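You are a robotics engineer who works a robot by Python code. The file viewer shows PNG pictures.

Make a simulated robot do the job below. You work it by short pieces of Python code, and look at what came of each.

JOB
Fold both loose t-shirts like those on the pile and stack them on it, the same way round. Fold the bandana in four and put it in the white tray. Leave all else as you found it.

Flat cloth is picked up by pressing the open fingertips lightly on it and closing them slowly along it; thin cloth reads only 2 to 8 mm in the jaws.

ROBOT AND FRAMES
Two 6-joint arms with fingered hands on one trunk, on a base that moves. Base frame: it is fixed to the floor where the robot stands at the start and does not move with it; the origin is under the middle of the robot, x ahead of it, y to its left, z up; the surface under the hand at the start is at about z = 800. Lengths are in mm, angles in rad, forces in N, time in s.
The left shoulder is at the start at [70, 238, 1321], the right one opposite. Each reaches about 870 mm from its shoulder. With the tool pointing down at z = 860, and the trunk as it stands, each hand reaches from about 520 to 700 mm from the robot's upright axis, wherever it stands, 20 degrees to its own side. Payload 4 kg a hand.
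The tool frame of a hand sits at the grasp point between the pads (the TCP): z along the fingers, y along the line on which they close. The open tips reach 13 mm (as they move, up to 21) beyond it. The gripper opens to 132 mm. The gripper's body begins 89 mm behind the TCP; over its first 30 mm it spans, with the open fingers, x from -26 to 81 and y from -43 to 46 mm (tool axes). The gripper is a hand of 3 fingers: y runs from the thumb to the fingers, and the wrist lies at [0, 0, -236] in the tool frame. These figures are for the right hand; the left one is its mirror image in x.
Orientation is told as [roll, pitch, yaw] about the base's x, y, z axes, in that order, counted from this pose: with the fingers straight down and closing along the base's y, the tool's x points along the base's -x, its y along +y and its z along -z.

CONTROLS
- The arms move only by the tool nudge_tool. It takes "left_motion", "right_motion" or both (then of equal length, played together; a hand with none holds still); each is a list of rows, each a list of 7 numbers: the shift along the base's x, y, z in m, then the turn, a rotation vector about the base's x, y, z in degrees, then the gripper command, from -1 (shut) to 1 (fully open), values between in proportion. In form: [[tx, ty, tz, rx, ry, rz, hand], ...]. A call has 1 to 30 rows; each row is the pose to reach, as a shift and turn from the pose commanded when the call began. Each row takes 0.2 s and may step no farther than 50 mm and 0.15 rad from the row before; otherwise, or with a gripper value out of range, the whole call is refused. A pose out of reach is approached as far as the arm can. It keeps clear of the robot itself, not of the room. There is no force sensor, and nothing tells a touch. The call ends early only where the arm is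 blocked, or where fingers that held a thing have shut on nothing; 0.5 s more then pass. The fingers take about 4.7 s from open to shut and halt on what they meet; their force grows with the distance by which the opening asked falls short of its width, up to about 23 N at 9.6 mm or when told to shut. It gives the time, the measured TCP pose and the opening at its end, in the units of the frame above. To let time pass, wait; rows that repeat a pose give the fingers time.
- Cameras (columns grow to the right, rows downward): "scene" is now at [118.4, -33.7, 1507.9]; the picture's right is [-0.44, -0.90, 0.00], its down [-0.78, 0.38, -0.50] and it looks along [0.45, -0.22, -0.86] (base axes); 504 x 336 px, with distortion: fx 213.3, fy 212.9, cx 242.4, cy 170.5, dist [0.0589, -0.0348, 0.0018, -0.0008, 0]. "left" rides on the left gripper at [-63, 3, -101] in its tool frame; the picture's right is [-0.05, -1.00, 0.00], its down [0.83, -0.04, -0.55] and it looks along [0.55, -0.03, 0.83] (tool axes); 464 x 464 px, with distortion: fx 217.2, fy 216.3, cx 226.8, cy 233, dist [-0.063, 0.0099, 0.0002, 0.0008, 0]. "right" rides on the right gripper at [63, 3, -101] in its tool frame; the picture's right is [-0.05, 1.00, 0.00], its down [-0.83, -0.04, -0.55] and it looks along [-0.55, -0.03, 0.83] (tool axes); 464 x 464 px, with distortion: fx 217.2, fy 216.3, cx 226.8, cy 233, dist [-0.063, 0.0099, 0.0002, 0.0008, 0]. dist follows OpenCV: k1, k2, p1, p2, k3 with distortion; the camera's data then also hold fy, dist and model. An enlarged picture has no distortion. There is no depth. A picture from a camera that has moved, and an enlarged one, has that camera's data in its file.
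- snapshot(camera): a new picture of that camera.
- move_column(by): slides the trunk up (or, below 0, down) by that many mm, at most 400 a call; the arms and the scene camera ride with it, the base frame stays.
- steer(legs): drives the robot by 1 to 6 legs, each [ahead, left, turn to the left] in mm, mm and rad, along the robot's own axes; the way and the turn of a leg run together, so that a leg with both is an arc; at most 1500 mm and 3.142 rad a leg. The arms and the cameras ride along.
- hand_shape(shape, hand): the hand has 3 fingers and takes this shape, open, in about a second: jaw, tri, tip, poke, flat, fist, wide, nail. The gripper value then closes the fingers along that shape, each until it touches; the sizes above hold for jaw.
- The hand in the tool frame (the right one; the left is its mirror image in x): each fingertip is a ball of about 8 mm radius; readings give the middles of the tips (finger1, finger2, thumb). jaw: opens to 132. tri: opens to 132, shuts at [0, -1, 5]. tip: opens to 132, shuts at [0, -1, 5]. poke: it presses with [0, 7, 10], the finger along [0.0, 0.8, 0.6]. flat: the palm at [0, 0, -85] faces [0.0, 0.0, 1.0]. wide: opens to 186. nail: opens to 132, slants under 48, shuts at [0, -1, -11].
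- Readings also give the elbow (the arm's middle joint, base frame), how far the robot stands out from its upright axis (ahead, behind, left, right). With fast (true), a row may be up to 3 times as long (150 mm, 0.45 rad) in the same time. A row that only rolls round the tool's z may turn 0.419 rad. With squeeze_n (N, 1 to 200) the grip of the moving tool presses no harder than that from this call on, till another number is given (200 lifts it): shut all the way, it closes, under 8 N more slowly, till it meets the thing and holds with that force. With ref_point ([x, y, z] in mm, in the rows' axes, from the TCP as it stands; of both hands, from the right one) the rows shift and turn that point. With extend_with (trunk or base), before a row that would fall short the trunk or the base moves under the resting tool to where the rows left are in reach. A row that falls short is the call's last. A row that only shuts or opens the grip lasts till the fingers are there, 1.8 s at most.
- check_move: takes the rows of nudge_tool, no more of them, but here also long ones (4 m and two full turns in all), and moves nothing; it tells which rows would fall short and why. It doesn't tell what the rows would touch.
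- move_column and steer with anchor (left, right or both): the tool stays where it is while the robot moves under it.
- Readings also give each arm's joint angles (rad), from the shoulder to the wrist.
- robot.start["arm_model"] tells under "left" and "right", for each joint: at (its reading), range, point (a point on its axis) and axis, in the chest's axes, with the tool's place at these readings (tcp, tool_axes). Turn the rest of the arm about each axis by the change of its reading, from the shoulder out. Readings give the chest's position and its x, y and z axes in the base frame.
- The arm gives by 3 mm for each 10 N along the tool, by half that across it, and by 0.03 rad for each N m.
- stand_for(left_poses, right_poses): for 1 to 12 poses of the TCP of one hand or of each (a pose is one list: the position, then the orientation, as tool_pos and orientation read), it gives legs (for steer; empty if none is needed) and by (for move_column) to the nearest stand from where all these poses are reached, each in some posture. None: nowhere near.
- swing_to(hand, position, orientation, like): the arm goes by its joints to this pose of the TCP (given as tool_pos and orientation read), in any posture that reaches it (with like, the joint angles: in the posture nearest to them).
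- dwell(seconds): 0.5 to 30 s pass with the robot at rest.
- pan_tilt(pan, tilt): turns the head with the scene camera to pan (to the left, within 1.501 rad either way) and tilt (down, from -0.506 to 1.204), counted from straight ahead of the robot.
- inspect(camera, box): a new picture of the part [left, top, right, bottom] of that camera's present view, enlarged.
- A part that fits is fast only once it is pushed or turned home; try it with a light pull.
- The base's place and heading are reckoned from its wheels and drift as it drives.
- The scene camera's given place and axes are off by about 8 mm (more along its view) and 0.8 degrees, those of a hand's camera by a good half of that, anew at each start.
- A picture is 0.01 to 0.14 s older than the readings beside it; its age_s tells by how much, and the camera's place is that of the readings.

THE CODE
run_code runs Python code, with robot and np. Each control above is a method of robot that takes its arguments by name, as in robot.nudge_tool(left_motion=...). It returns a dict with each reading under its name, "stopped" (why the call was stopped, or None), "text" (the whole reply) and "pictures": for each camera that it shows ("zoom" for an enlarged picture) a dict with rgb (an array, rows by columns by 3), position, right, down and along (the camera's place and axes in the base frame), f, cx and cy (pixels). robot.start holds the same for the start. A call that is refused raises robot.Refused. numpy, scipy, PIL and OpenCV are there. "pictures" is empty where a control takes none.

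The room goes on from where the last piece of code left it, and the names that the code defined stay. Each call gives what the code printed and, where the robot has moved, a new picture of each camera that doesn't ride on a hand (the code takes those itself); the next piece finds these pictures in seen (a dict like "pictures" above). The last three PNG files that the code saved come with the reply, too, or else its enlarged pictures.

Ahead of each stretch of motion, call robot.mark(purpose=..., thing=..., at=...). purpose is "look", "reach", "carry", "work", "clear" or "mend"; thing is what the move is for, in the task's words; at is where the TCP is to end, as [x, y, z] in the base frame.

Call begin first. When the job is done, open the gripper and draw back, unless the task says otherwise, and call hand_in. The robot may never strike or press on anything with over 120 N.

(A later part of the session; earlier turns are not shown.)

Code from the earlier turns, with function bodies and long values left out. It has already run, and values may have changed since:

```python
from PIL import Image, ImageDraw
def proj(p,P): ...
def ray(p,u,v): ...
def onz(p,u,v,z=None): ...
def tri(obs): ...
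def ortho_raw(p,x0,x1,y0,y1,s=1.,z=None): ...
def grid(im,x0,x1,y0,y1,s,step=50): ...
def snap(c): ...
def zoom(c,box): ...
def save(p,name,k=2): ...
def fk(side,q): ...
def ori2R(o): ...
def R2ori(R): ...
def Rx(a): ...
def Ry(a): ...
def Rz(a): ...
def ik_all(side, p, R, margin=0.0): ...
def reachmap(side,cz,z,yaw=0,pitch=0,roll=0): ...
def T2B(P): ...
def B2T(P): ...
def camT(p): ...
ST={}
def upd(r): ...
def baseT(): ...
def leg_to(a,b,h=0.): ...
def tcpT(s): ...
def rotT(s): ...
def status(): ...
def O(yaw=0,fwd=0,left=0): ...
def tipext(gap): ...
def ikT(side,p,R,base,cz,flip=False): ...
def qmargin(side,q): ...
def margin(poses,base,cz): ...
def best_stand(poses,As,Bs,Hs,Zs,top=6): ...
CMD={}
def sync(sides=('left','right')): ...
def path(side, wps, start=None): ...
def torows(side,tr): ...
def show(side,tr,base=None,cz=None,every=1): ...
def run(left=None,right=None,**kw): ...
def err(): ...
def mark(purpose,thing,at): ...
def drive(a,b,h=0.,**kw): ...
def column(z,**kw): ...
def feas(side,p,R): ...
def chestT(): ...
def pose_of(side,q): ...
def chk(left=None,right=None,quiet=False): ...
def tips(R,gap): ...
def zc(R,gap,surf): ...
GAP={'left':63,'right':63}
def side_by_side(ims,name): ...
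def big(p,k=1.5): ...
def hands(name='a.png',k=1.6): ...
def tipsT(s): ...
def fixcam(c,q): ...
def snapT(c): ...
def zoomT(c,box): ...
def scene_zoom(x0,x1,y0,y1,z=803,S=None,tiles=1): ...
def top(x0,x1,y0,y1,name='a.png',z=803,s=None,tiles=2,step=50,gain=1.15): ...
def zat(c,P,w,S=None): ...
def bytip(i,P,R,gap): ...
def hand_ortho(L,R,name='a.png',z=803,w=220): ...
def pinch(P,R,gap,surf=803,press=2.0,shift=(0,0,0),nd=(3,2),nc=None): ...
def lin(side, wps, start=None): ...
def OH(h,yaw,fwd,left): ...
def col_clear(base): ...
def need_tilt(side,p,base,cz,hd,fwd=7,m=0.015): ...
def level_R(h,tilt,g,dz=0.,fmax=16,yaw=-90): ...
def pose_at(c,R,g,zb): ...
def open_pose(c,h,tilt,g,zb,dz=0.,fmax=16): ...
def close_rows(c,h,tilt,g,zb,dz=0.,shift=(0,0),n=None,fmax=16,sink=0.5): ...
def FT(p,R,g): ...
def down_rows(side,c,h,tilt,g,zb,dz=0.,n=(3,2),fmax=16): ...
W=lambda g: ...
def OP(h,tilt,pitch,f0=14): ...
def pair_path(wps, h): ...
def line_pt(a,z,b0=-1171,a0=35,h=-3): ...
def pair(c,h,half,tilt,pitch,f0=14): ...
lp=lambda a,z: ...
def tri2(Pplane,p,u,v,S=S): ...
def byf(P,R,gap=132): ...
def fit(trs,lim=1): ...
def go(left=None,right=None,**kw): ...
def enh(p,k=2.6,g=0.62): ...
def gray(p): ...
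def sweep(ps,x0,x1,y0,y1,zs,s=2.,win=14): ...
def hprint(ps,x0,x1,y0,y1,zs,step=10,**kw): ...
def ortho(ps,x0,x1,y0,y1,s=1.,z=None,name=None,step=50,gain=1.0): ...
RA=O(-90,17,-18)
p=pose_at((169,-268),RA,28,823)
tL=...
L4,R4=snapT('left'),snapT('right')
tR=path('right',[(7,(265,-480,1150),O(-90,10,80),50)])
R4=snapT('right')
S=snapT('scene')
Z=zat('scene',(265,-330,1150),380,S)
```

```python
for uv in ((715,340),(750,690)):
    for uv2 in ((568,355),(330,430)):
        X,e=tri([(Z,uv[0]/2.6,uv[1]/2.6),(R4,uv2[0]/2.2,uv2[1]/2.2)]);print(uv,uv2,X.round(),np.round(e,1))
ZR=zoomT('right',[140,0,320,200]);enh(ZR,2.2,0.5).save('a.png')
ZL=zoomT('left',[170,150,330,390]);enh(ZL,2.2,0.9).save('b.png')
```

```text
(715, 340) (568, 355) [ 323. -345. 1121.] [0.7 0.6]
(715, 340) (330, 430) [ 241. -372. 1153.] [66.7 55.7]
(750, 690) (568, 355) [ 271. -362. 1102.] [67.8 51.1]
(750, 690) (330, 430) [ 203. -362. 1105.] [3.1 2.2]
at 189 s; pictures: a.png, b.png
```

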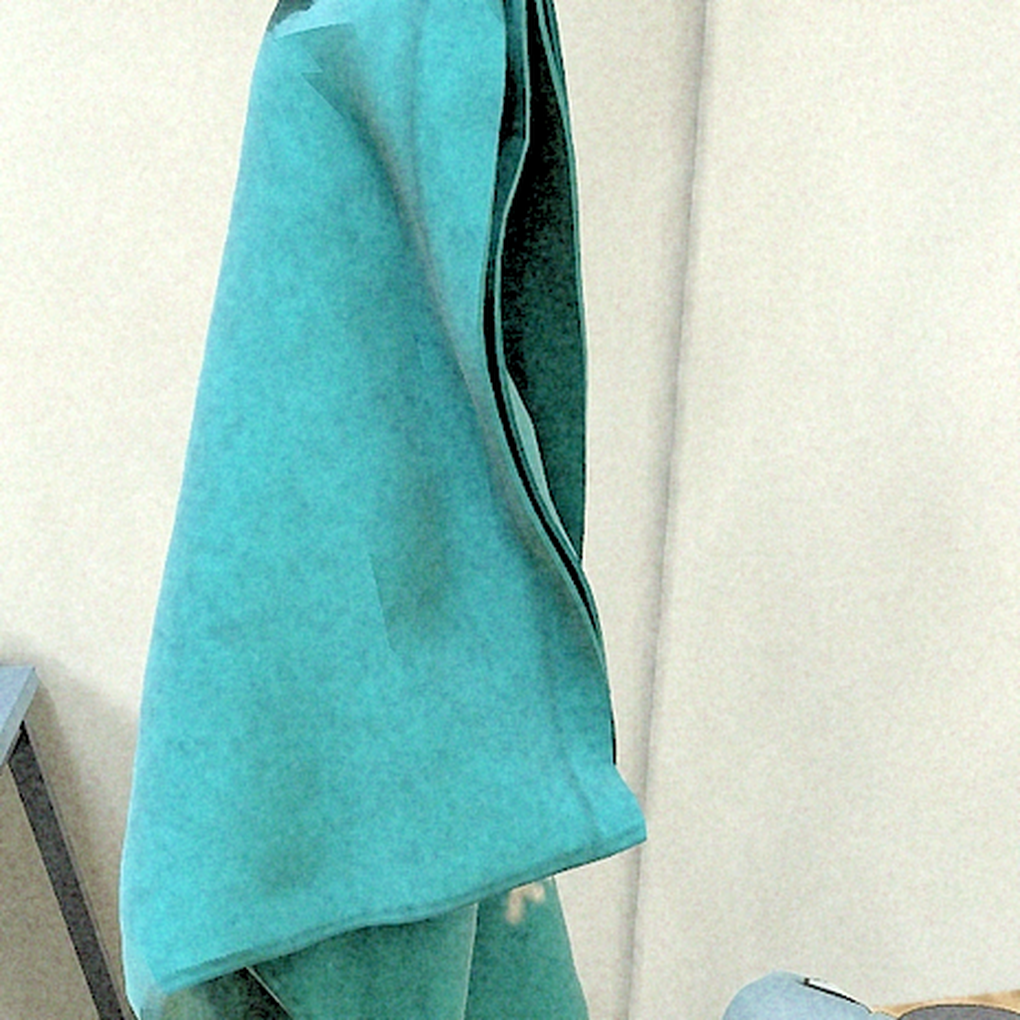

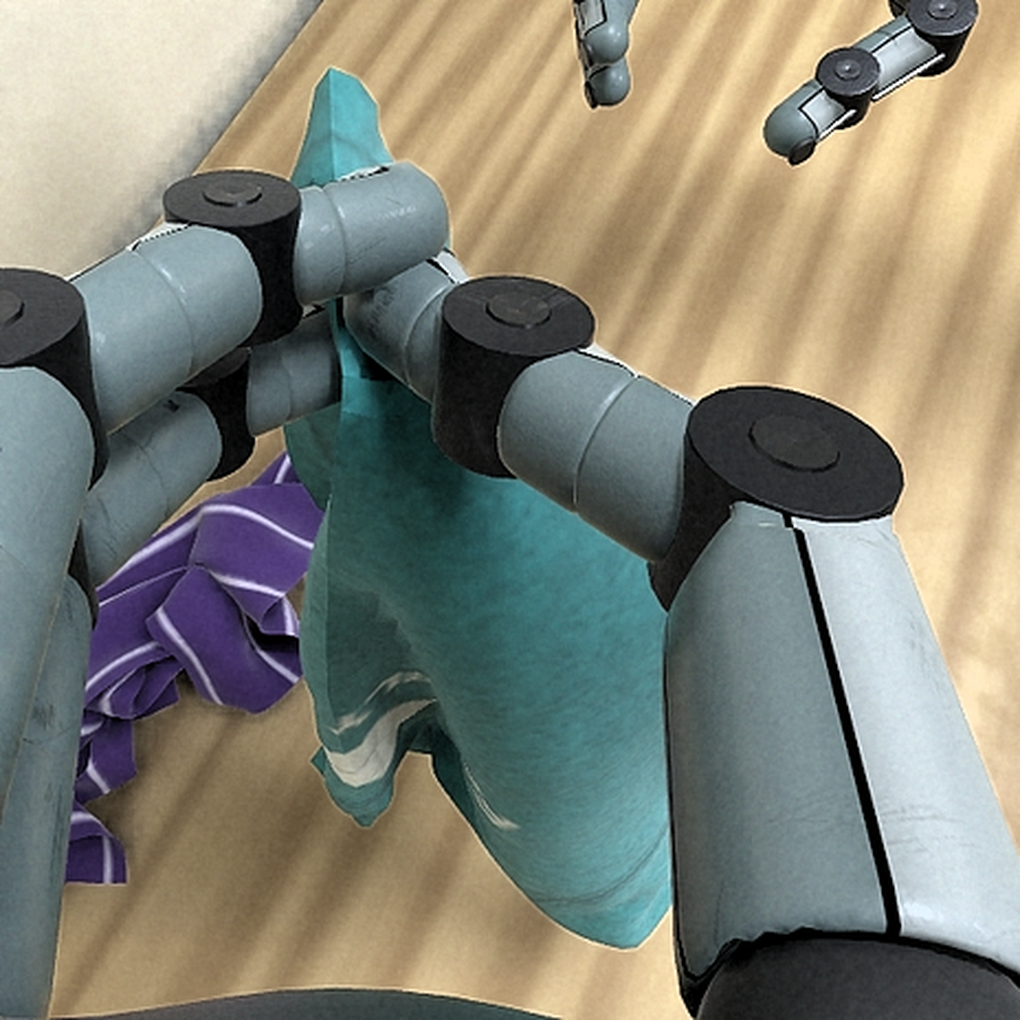

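```python
mark('carry','teal t-shirt, to the clear area',(235,-370,850))
drive(-300,-760,0);status()
y0=tcpT('left')[1]
tL=path('left',[(4,(255,y0+45,1160),O(-90,24,-52),0),(5,(245,y0+160,990),O(-90,16,-35),0),(6,(238,y0+340,850),O(-90,6,-20),0),(5,(238,y0+350,850),O(-90,6,-18),30),(4,(235,y0+345,930),O(-90,8,-18),32)])
tR=path('right',[(10,(200,-1000,1050),O(-90,15,35),36)])
show('left',tL,every=0);show('right',tR,every=0);go(tL,tR)
r=upd(robot.pan_tilt(pan=0.1,tilt=1.1))
L4,R4=snapT('left'),snapT('right');side_by_side([enh(L4,1.6),enh(R4,1.6)],'b.png')
P=top(60,460,-860,-260,z=815,gain=1.7)
```

```text
t 191.5 stopped None base [-2.96766e+02 -7.61407e+02  9.00000e-03] chest z 1490.2
  left [ 262.2 -681.4 1270. ] [ 27.6 -62.1 -88.8] gap 2.5 q [0.27, 0.08, 0.0, 2.0, 0.97, -1.45, 0.63]
  right [ 264.1 -860.6 1150. ] [ 10.6  79.8 -88.8] gap 49.3 q [0.33, 0.23, 0.0, 1.28, 1.61, -1.47, 0.04]
left min margin -1.000 at 12 of 24
right min margin 0.415 at 0 of 10
left hand would fall short: row 14, 15, 16, 17, 18, 19, 20, 21, 22 (row 14: the arm is stretched; short by 8.0 mm and 0.017 rad; another posture of the arm reaches the last pose; with extend_with the robot looks for a place from which the rows are in reach)
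Traceback (most recent call last):
  File "code79", line 7, in <module>
    show('left',tL,every=0);show('right',tR,every=0);go(tL,tR)
                                                     ~~^^^^^^^
  File "code68", line 18, in go
    assert chk(trs.get('left'),trs.get('right'),True),'not in reach'
           ~~~^^^^^^^^^^^^^^^^^^^^^^^^^^^^^^^^^^^^^^^
AssertionError: not in reach
at 192 s; pictures: scene
```

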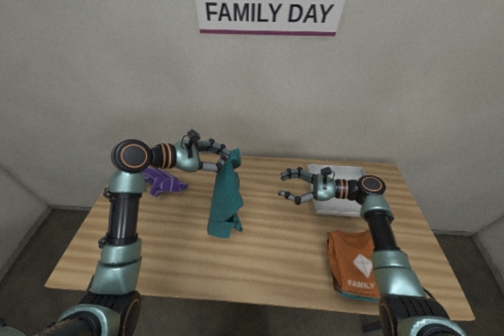

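```python
tL=path('left',[(4,(225,y0+35,1170),O(-90,24,-52),0),(5,(185,y0+150,995),O(-90,14,-30),0),(6,(165,y0+330,850),O(-90,6,-6),0),(5,(165,y0+340,850),O(-90,6,-4),30),(4,(165,y0+335,935),O(-90,8,-10),32)])
show('left',tL,every=0);go(tL,tR)
r=upd(robot.pan_tilt(pan=0.1,tilt=1.1))
L4,R4=snapT('left'),snapT('right');side_by_side([enh(L4,1.6),enh(R4,1.6)],'b.png')
P=top(0,400,-860,-260,z=815,gain=1.7)
```

```text
left min margin 0.272 at 0 of 24
at 201 s; pictures: scene, b.png, a.png
```

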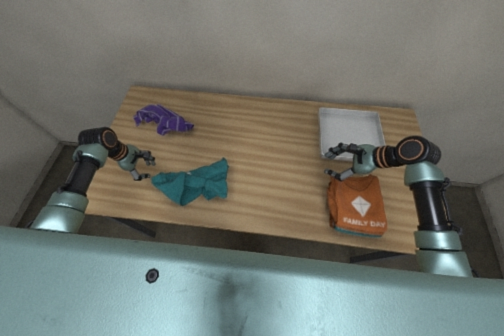

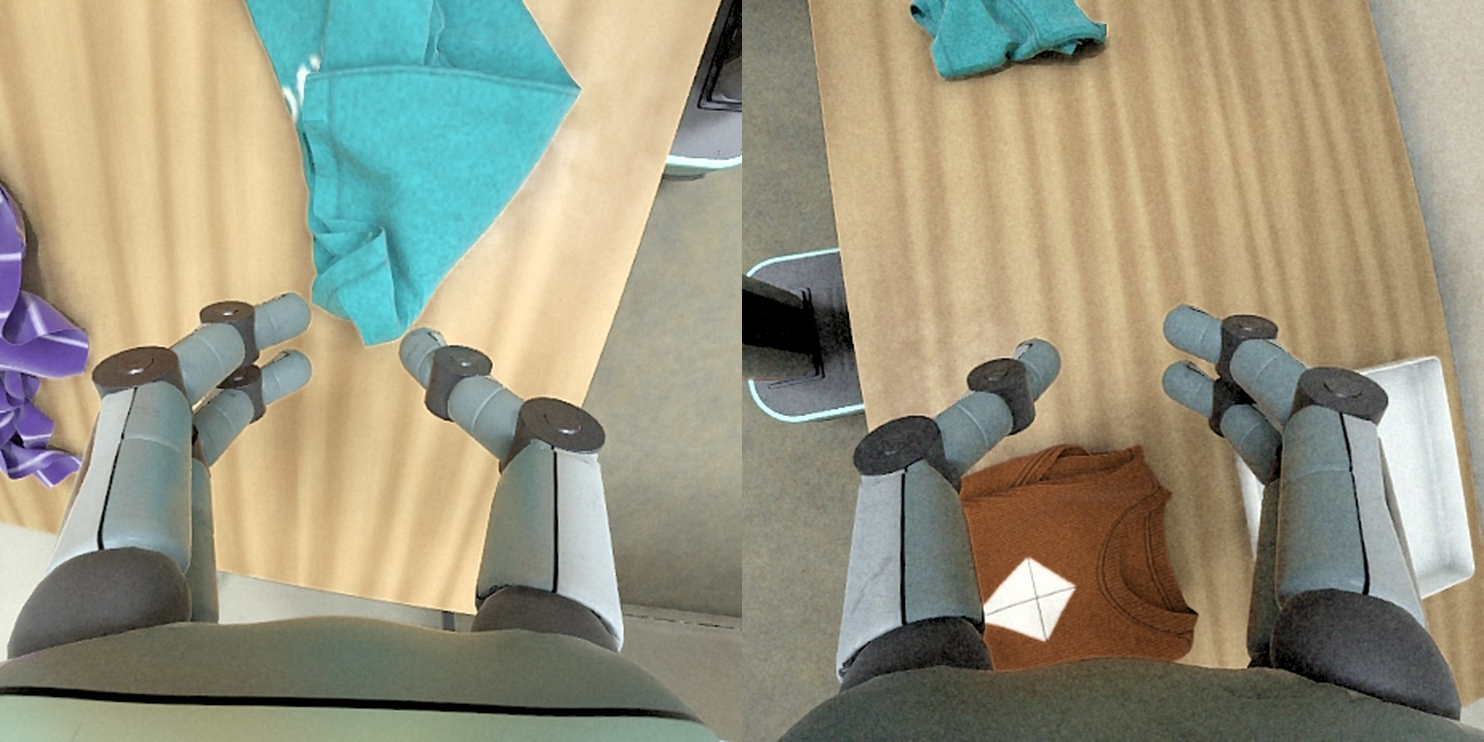

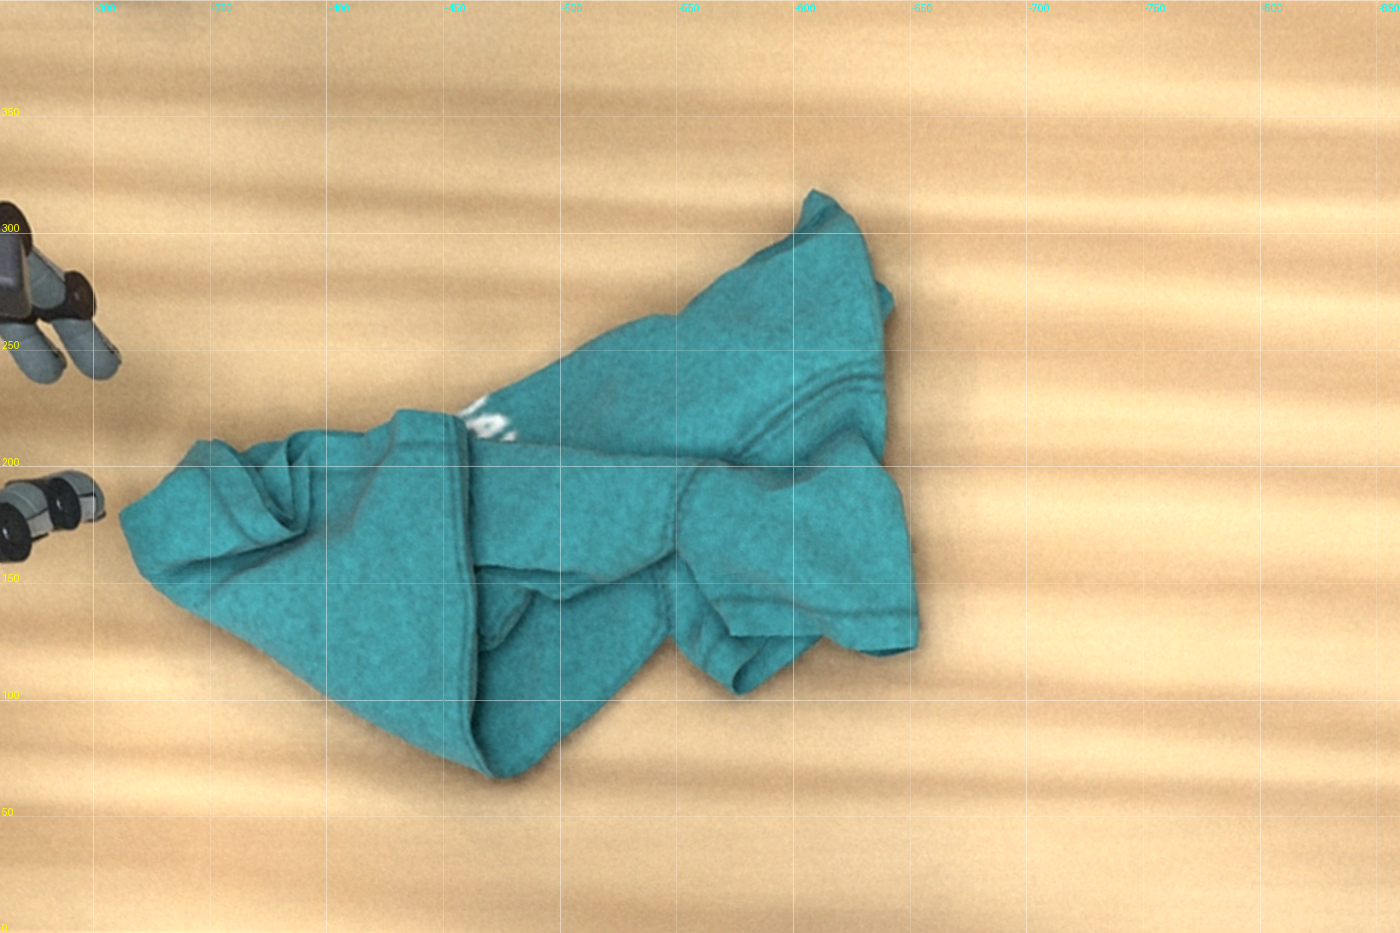

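```python
S=P[0]
print(tri2((222,-458,815),L4,305/1.6,73/1.6,S),tri2((68,-474,815),L4,580/1.6,90/1.6,S))
mark('reach','teal t-shirt, hem corner',(188,-442,826))
c=(187,-441)
pL=open_pose(c,0,0,30,850)
tL=path('left',[(5,*pL)]);go(tL)
L4=snapT('left');enh(L4,2,0.9).save('b.png');ortho(L4,100,280,-540,-360,5,z=822,step=10,name='a.png')
```

```text
(array([ 213.5, -463.6,  831.4]), array([0.2, 0.9])) (array([  68.2, -470.7,  809.1]), array([0.5, 2.3]))
at 203 s; pictures: scene, b.png, a.png
```

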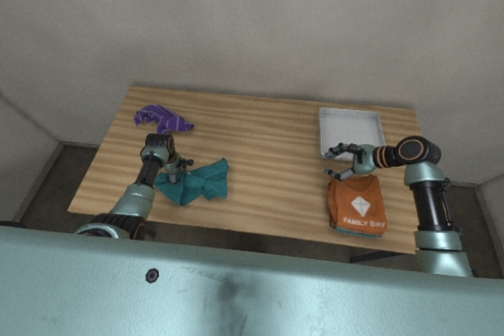

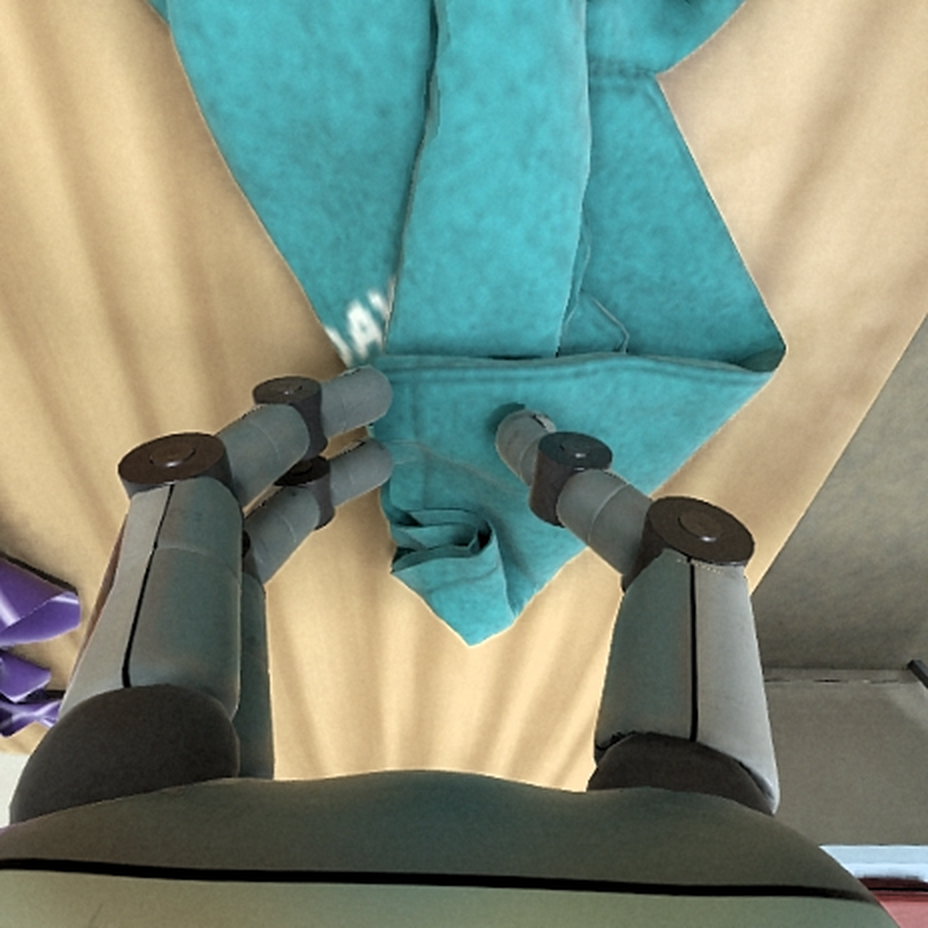

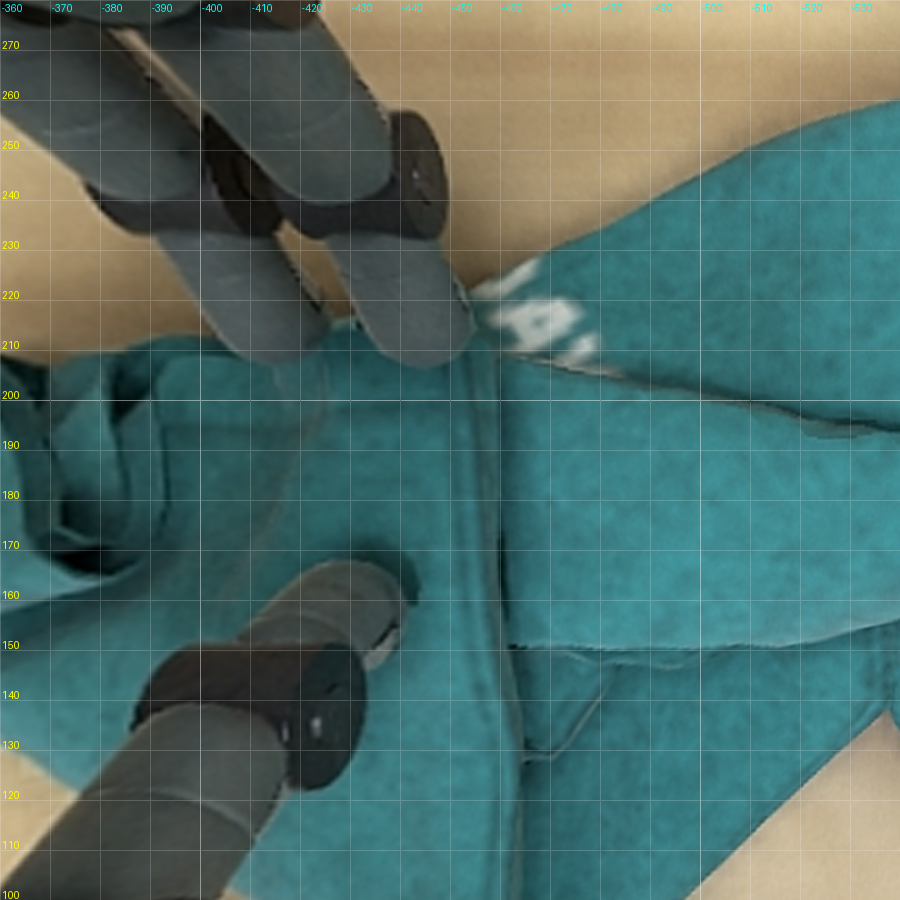

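```python
RA=O(-90,1,0);p=np.array([183,-441,817+13.])
tL=lin('left',[(4,p,RA,30),(7,p,RA,0),(1,None,None,0)]);go(tL);err()
if ST['left_finger_gap']>1.5 or True:
    mark('work','teal t-shirt, open it out',(170,-430,920))
    go(path('left',[(4,(170,-430,925),O(-90,4,-5),0)]));err()
L4=snapT('left');enh(L4,2,0.9).save('b.png');S=snapT('scene');enh(zat('scene',(170,-480,860),520,S)).save('a.png')
```

```text
left meas-cmd [-1.  -1.7  0. ] tips [[-12.7, 2.6, 2.0], [12.1, 1.3, 1.9], [0.0, -0.3, -0.1]] gap 0.7
  right meas-cmd [-0.1 -3.5 -0.1] tips [[12.4, 26.2, 5.5], [-12.1, 26.2, 4.5], [0.7, -26.9, 5.1]] gap 35.6
  left meas-cmd [-0.8 -1.9  0.1] tips [[-11.9, 2.8, 4.1], [12.0, 0.9, 3.3], [-0.2, -0.1, 0.5]] gap 0.0
  right meas-cmd [-0.  -3.4 -0.1] tips [[12.4, 26.2, 5.5], [-12.1, 26.2, 4.5], [0.7, -26.9, 5.1]] gap 35.6
at 208 s; pictures: scene, b.png, a.png
```

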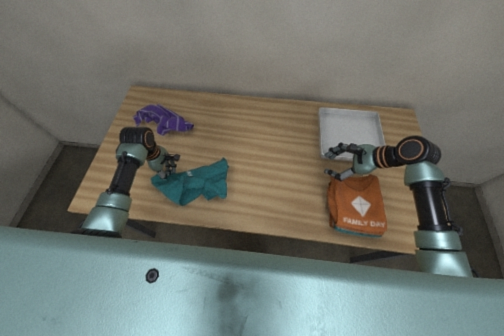

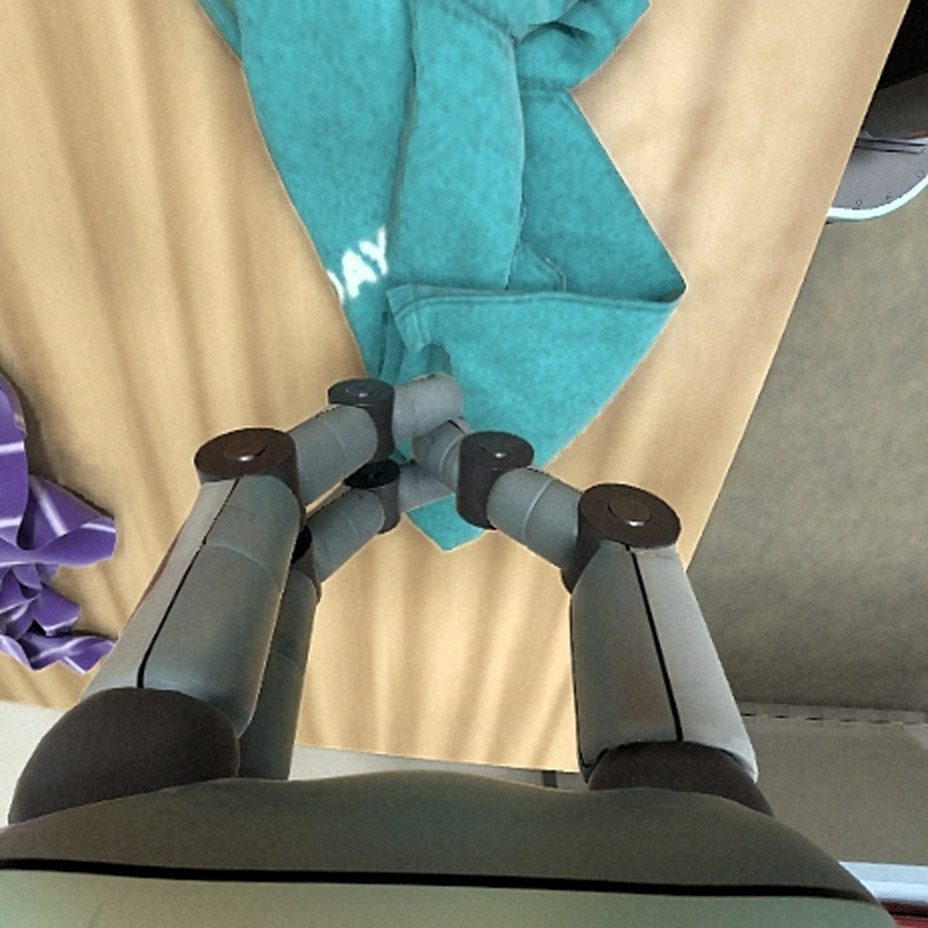

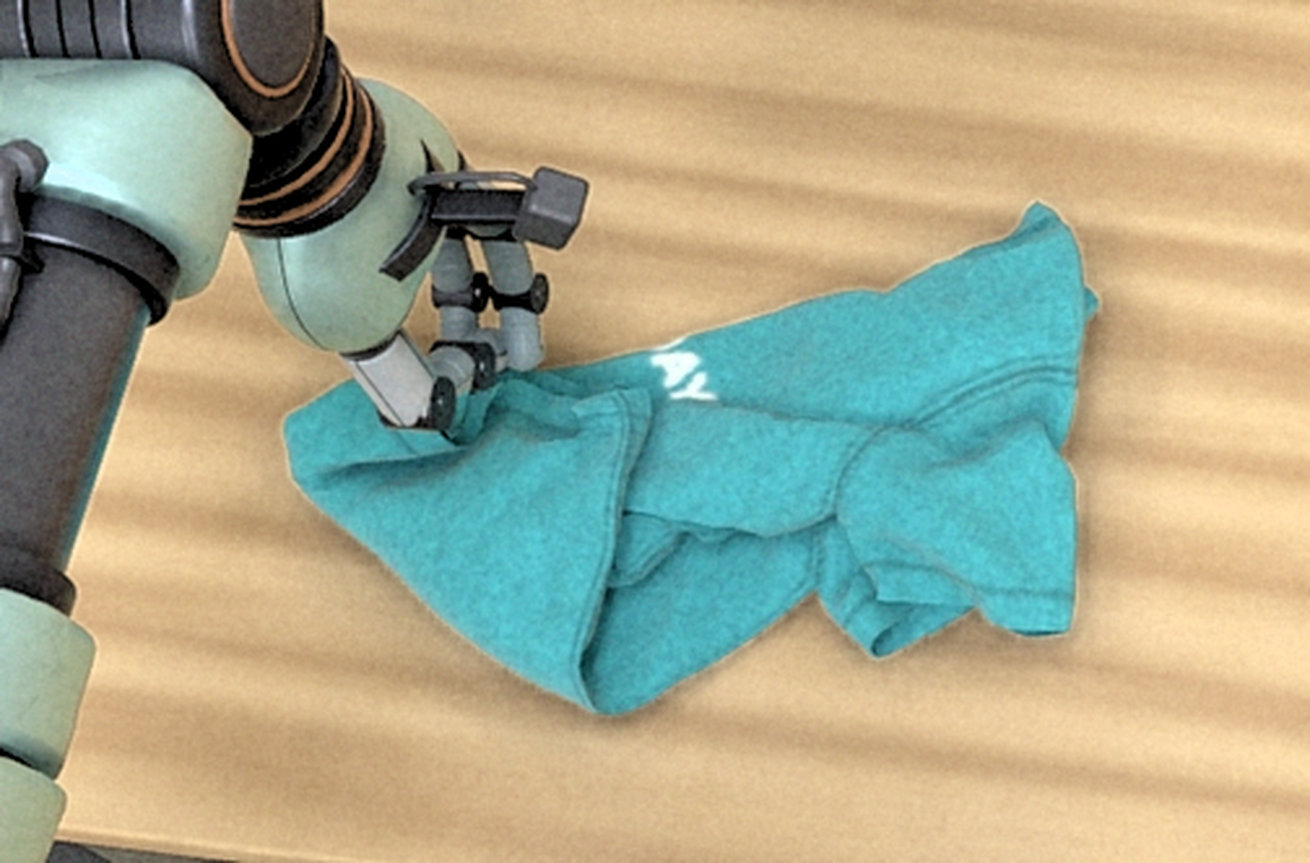

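```python
Zs=zat('scene',(170,-480,860),520,S)
X,e=tri([(Zs,648/2.6,392/2.6),(L4,388/2,292/2)]);print(X.round(),e)
mark('mend','teal t-shirt, hem corner',(175,-443,824))
p=np.array([X[0]-32,X[1]+21,810+13.])
tL=path('left',[(5,p+[0,0,45],RA,36)]);tL+=lin('left',[(2,p+[0,0,12],RA,38),(2,p,RA,38)],tL[-1]);go(tL);err()
L4=snapT('left');enh(L4,2,0.9).save('b.png')
```

```text
[ 207. -457.  813.] [np.float64(1.5585832258335288), np.float64(1.8339554376770706)]
  left meas-cmd [-0.3 -2.2  1.1] tips [[-12.4, 25.6, 4.9], [12.2, 27.3, 4.4], [-0.5, -28.5, 4.2]] gap 36.7
  right meas-cmd [-0.5 -3.9  0. ] tips [[12.4, 26.2, 5.5], [-12.1, 26.2, 4.5], [0.7, -26.9, 5.1]] gap 35.6
at 210 s; pictures: scene, b.png
```

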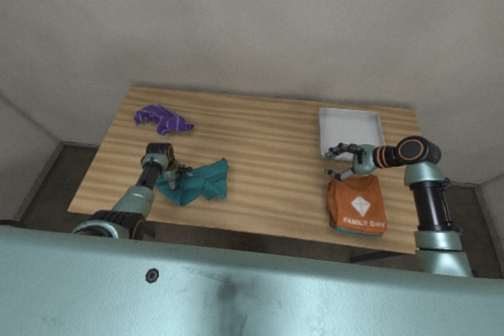

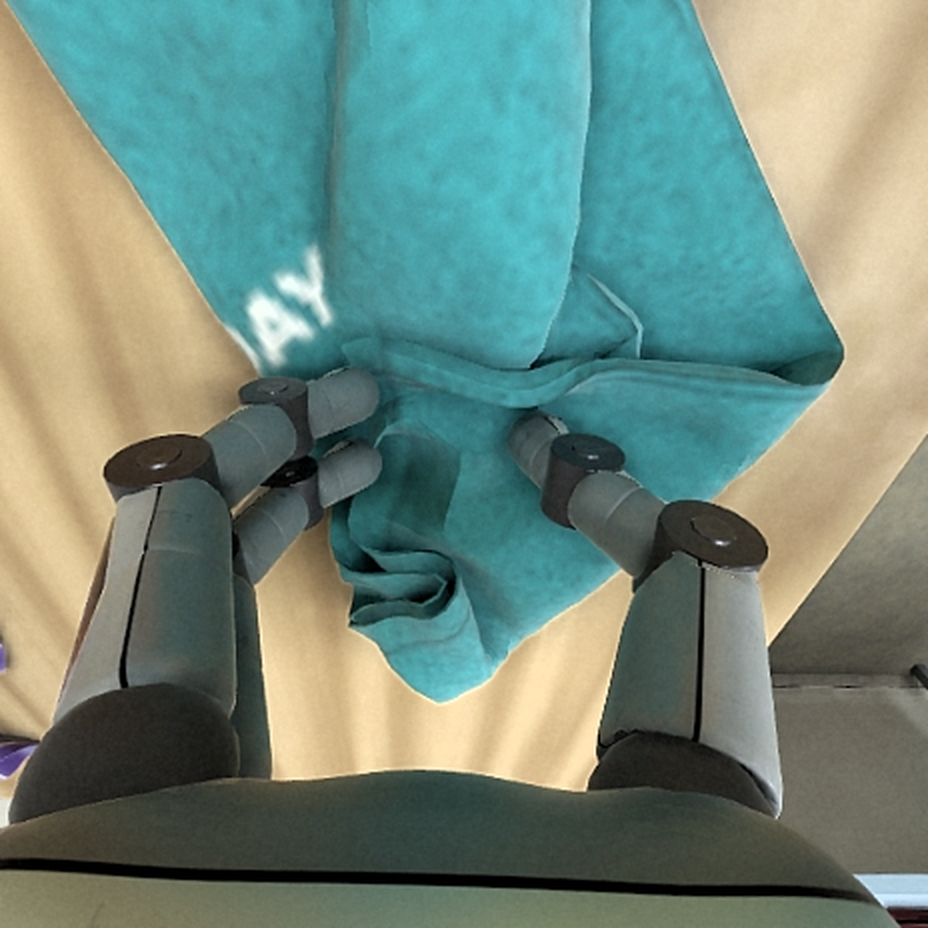

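```python
status()
import inspect as _i
hands('h.png')
```

```text
t 210.3 stopped None base [-2.96746e+02 -7.61917e+02  9.00000e-03] chest z 1490.3
  left [ 174.7 -438.5  824.1] [  1.    0.1 -90.1] gap 36.7 q [0.27, 0.16, 0.0, 0.96, 0.16, -1.22, -0.11]
  right [  199.5 -1003.9  1050. ] [ 15.   35.1 -90. ] gap 35.6 q [0.05, 0.48, 0.0, 1.72, 1.05, -1.41, 0.17]
at 213 s; pictures: h.png
```

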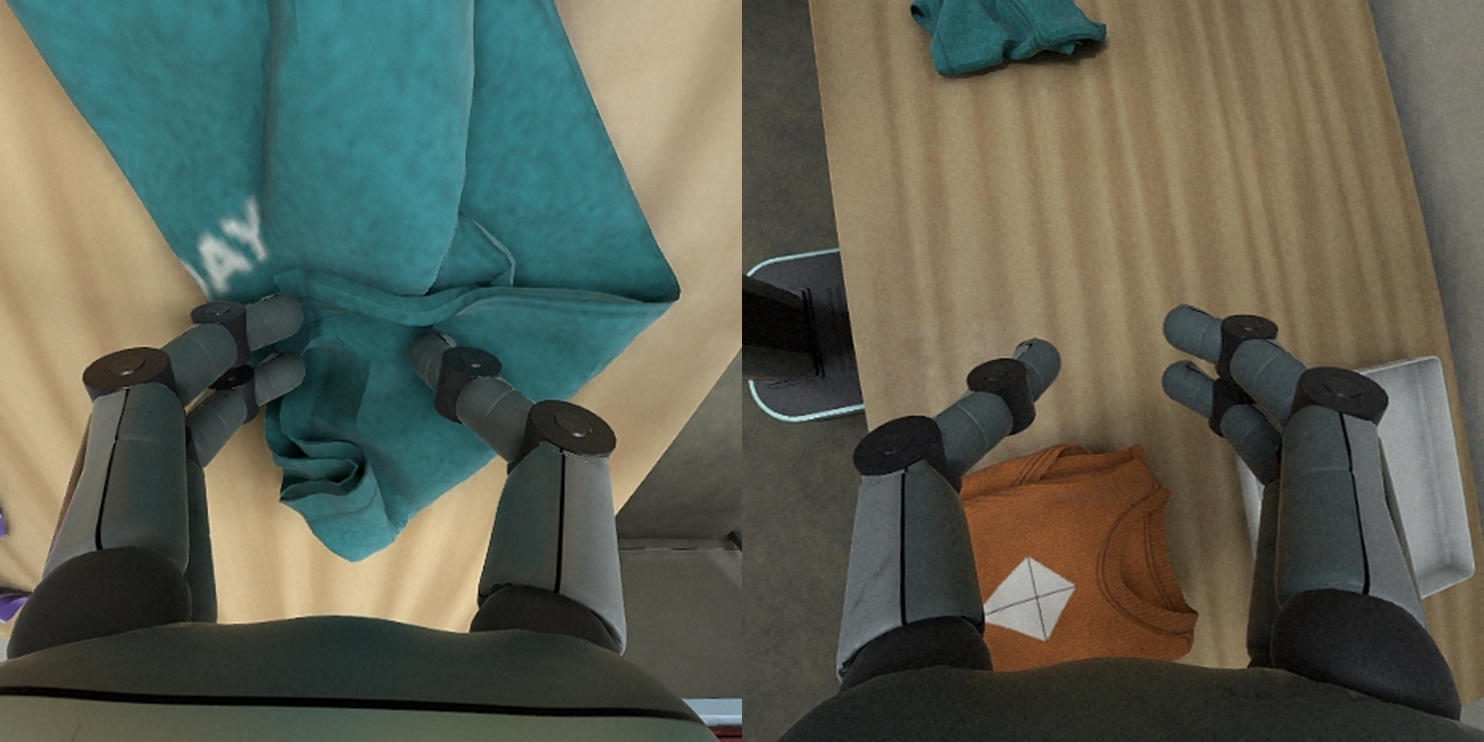

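```python
print(CMD['left'][0],GAP)
p=CMD['left'][0].copy()
mark('reach','teal t-shirt hem corner',p)
go(lin('left',[(2,p+[0,0,-1.2],None,31),(8,p+[0,0,-1.8],None,0),(1,None,None,0)]))
status();err()
hands('h.png')
```

```text
[ 174.98781127 -436.36245583  823.        ] {'left': np.float64(38.0), 'right': 36.0}
t 215.8 stopped None base [-2.96746e+02 -7.61917e+02  9.00000e-03] chest z 1490.3
  left [ 174.5 -438.4  821.9] [  1.    0.1 -90.2] gap 9.4 q [0.27, 0.16, 0.0, 0.95, 0.16, -1.21, -0.11]
  right [  199.8 -1003.7  1049.9] [ 14.9  35.1 -90.1] gap 35.6 q [0.05, 0.48, 0.0, 1.72, 1.05, -1.41, 0.17]
  left meas-cmd [-0.5 -2.   0.7] tips [[-12.3, 6.6, 3.3], [12.0, 7.2, 3.0], [-0.6, -8.7, 1.1]] gap 9.4
  right meas-cmd [-0.2 -3.7 -0.1] tips [[12.4, 26.2, 5.5], [-12.1, 26.2, 4.5], [0.7, -26.9, 5.1]] gap 35.6
at 216 s; pictures: scene, h.png
```

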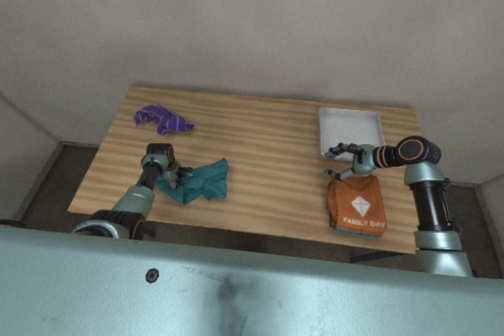

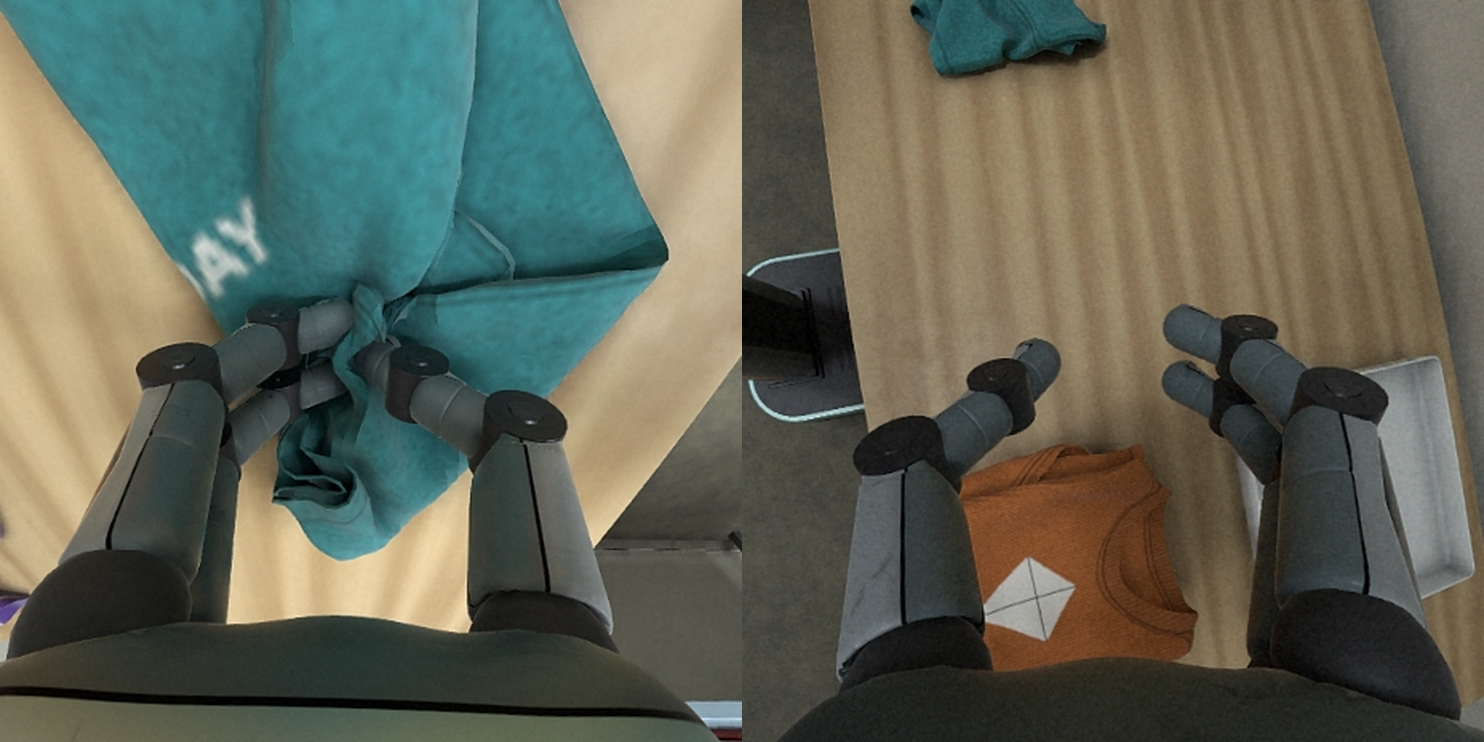

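```python
p=CMD['left'][0].copy()
mark('work','teal t-shirt: lift hem corner',p+[-10,15,110])
go(path('left',[(2,p+[0,0,25],None,0),(3,p+[-10,15,110],None,0)]))
status()
L=snapT('left');save(big(L,2),'h.png') if False else None
hands('h.png')
ps=top(0,450,-800,-150,'a.png',gain=1.7)
```

```text
t 217.3 stopped None base [-2.96746e+02 -7.61917e+02  9.00000e-03] chest z 1490.2
  left [ 163.7 -422.8  931.5] [  1.1   0.1 -90.2] gap 6.8 q [0.14, 0.26, 0.0, 1.47, 0.25, -1.58, -0.04]
  right [  199.5 -1003.3  1050.2] [ 15.   35.1 -90. ] gap 35.6 q [0.05, 0.48, 0.0, 1.72, 1.05, -1.41, 0.17]
at 218 s; pictures: scene, h.png, a.png
```

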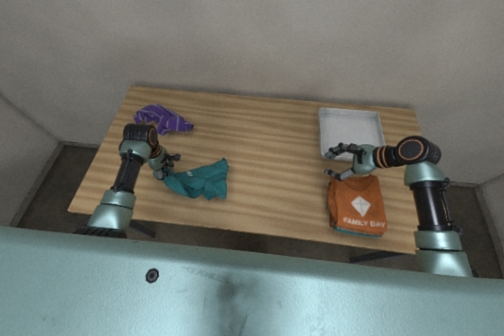

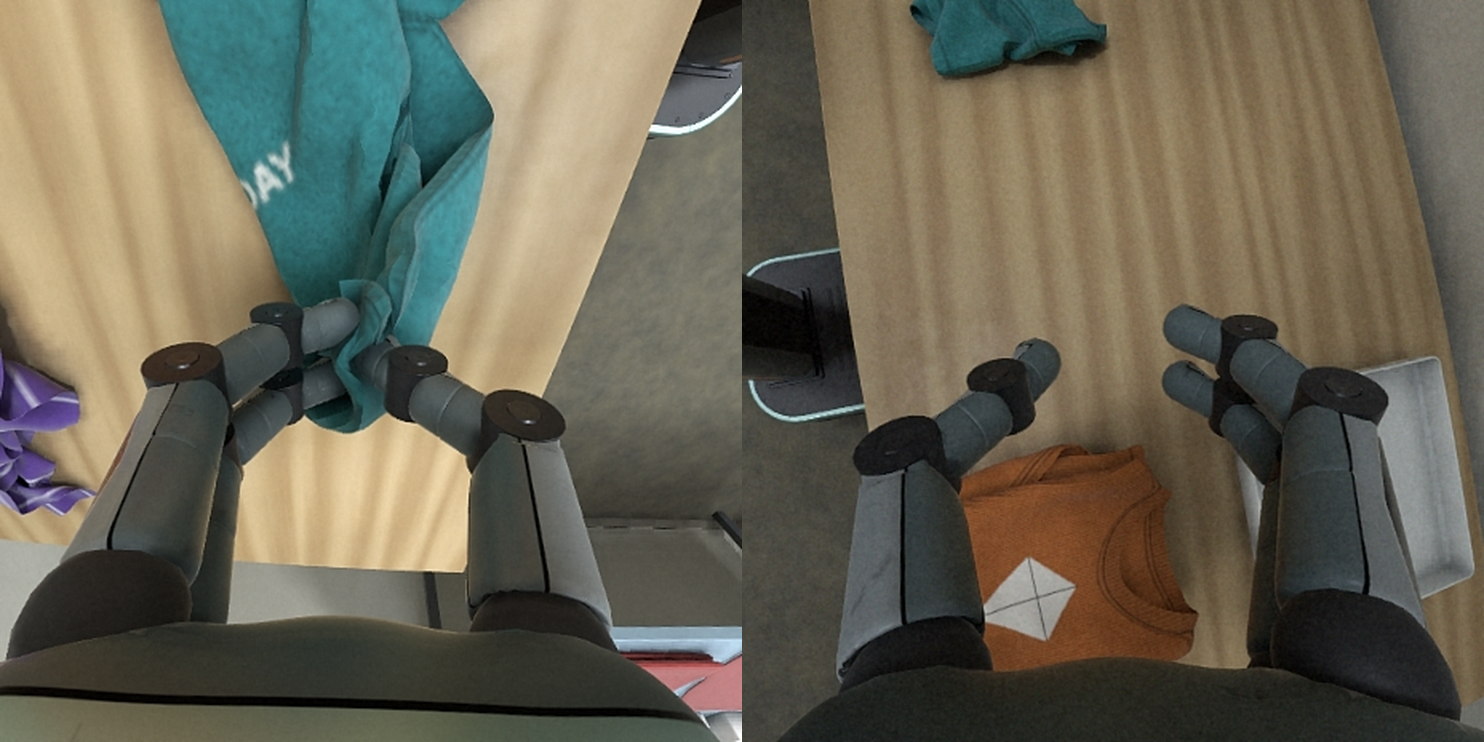

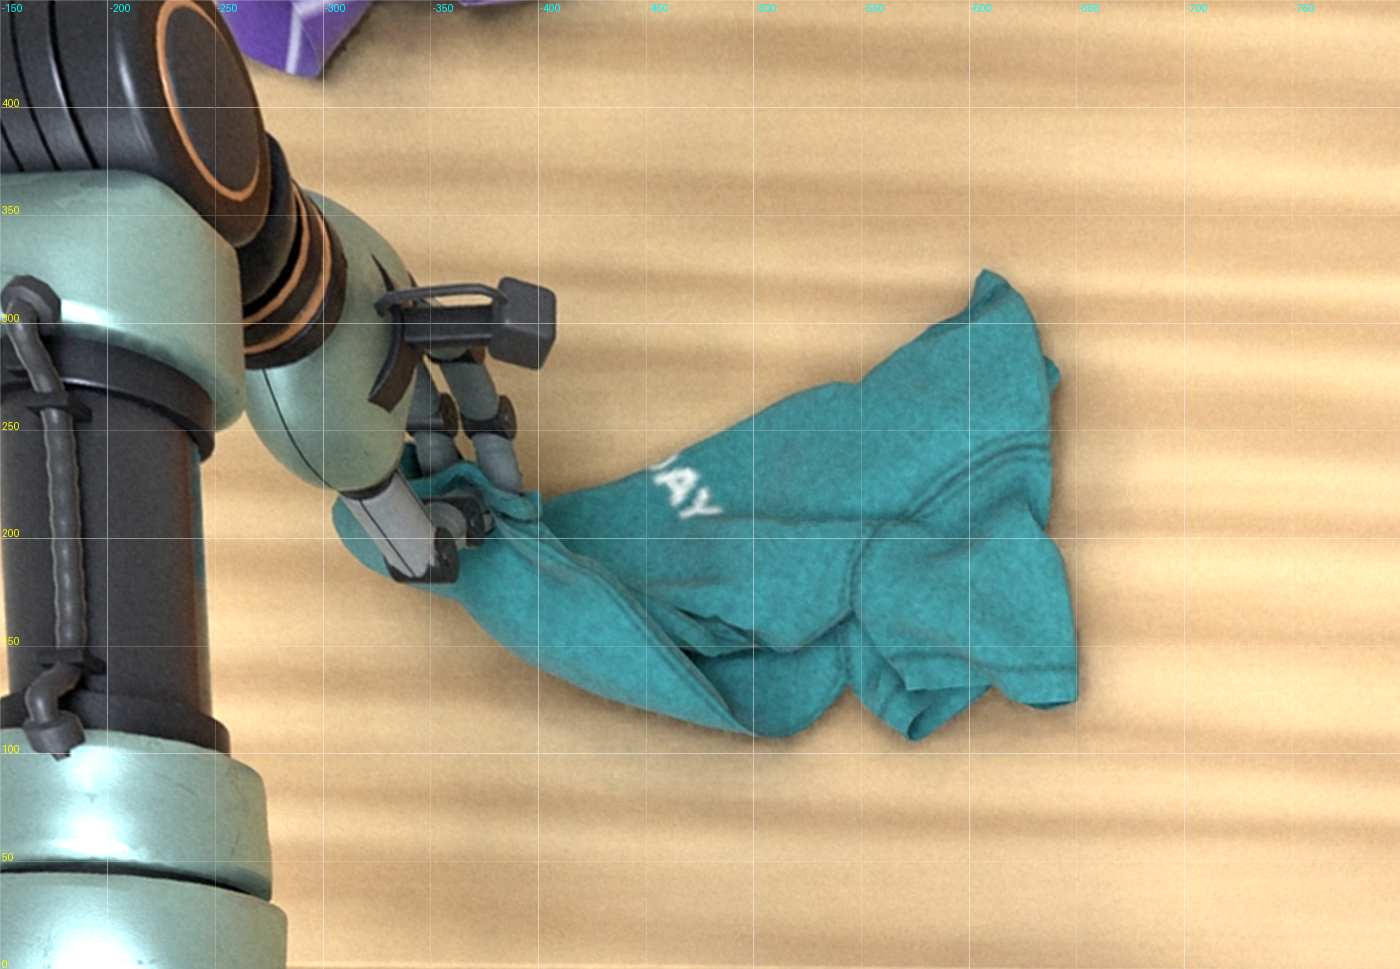

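```python
mark('work','teal t-shirt: lift by hem corner to free the other corner',(170,-540,1150))
tr=path('left',[(4,(150,-450,1050),O(-90,8,-8),0),(4,(170,-540,1150),O(-90,18,-22),0)])
show('left',tr)
go(tr)
status()
hands('h.png')
p=zat('scene',(170,-560,950),600,900);save(enh(p,1,1.5),'a.png') if False else None
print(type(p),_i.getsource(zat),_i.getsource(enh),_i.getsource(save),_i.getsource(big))
```

```text
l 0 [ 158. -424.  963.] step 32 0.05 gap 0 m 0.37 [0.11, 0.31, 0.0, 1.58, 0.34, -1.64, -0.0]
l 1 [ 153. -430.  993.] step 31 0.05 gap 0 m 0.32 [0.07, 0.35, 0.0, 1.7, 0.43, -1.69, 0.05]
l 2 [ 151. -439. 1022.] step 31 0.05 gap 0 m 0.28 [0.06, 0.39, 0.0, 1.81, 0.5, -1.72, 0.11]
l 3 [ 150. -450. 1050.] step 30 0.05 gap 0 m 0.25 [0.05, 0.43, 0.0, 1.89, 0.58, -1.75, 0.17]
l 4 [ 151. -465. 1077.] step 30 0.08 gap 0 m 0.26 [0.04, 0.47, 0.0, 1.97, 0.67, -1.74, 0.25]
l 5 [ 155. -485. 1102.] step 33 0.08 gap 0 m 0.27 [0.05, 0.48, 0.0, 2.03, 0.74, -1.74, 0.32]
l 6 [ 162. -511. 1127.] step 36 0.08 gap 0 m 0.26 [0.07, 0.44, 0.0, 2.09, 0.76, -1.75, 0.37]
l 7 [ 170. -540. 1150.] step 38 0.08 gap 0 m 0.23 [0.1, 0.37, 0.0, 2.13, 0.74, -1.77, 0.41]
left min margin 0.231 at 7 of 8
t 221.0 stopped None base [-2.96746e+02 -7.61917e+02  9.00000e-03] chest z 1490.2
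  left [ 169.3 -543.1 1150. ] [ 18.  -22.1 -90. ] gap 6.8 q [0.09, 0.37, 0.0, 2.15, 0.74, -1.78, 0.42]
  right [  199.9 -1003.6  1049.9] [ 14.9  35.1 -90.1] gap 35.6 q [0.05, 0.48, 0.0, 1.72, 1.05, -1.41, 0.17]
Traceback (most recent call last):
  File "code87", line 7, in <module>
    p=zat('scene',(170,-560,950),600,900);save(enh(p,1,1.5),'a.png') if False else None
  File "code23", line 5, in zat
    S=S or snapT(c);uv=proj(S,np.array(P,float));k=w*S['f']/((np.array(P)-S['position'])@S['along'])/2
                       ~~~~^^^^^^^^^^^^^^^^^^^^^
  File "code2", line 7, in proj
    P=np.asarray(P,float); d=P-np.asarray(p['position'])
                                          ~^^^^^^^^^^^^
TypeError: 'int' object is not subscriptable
at 221 s; pictures: scene, h.png
```

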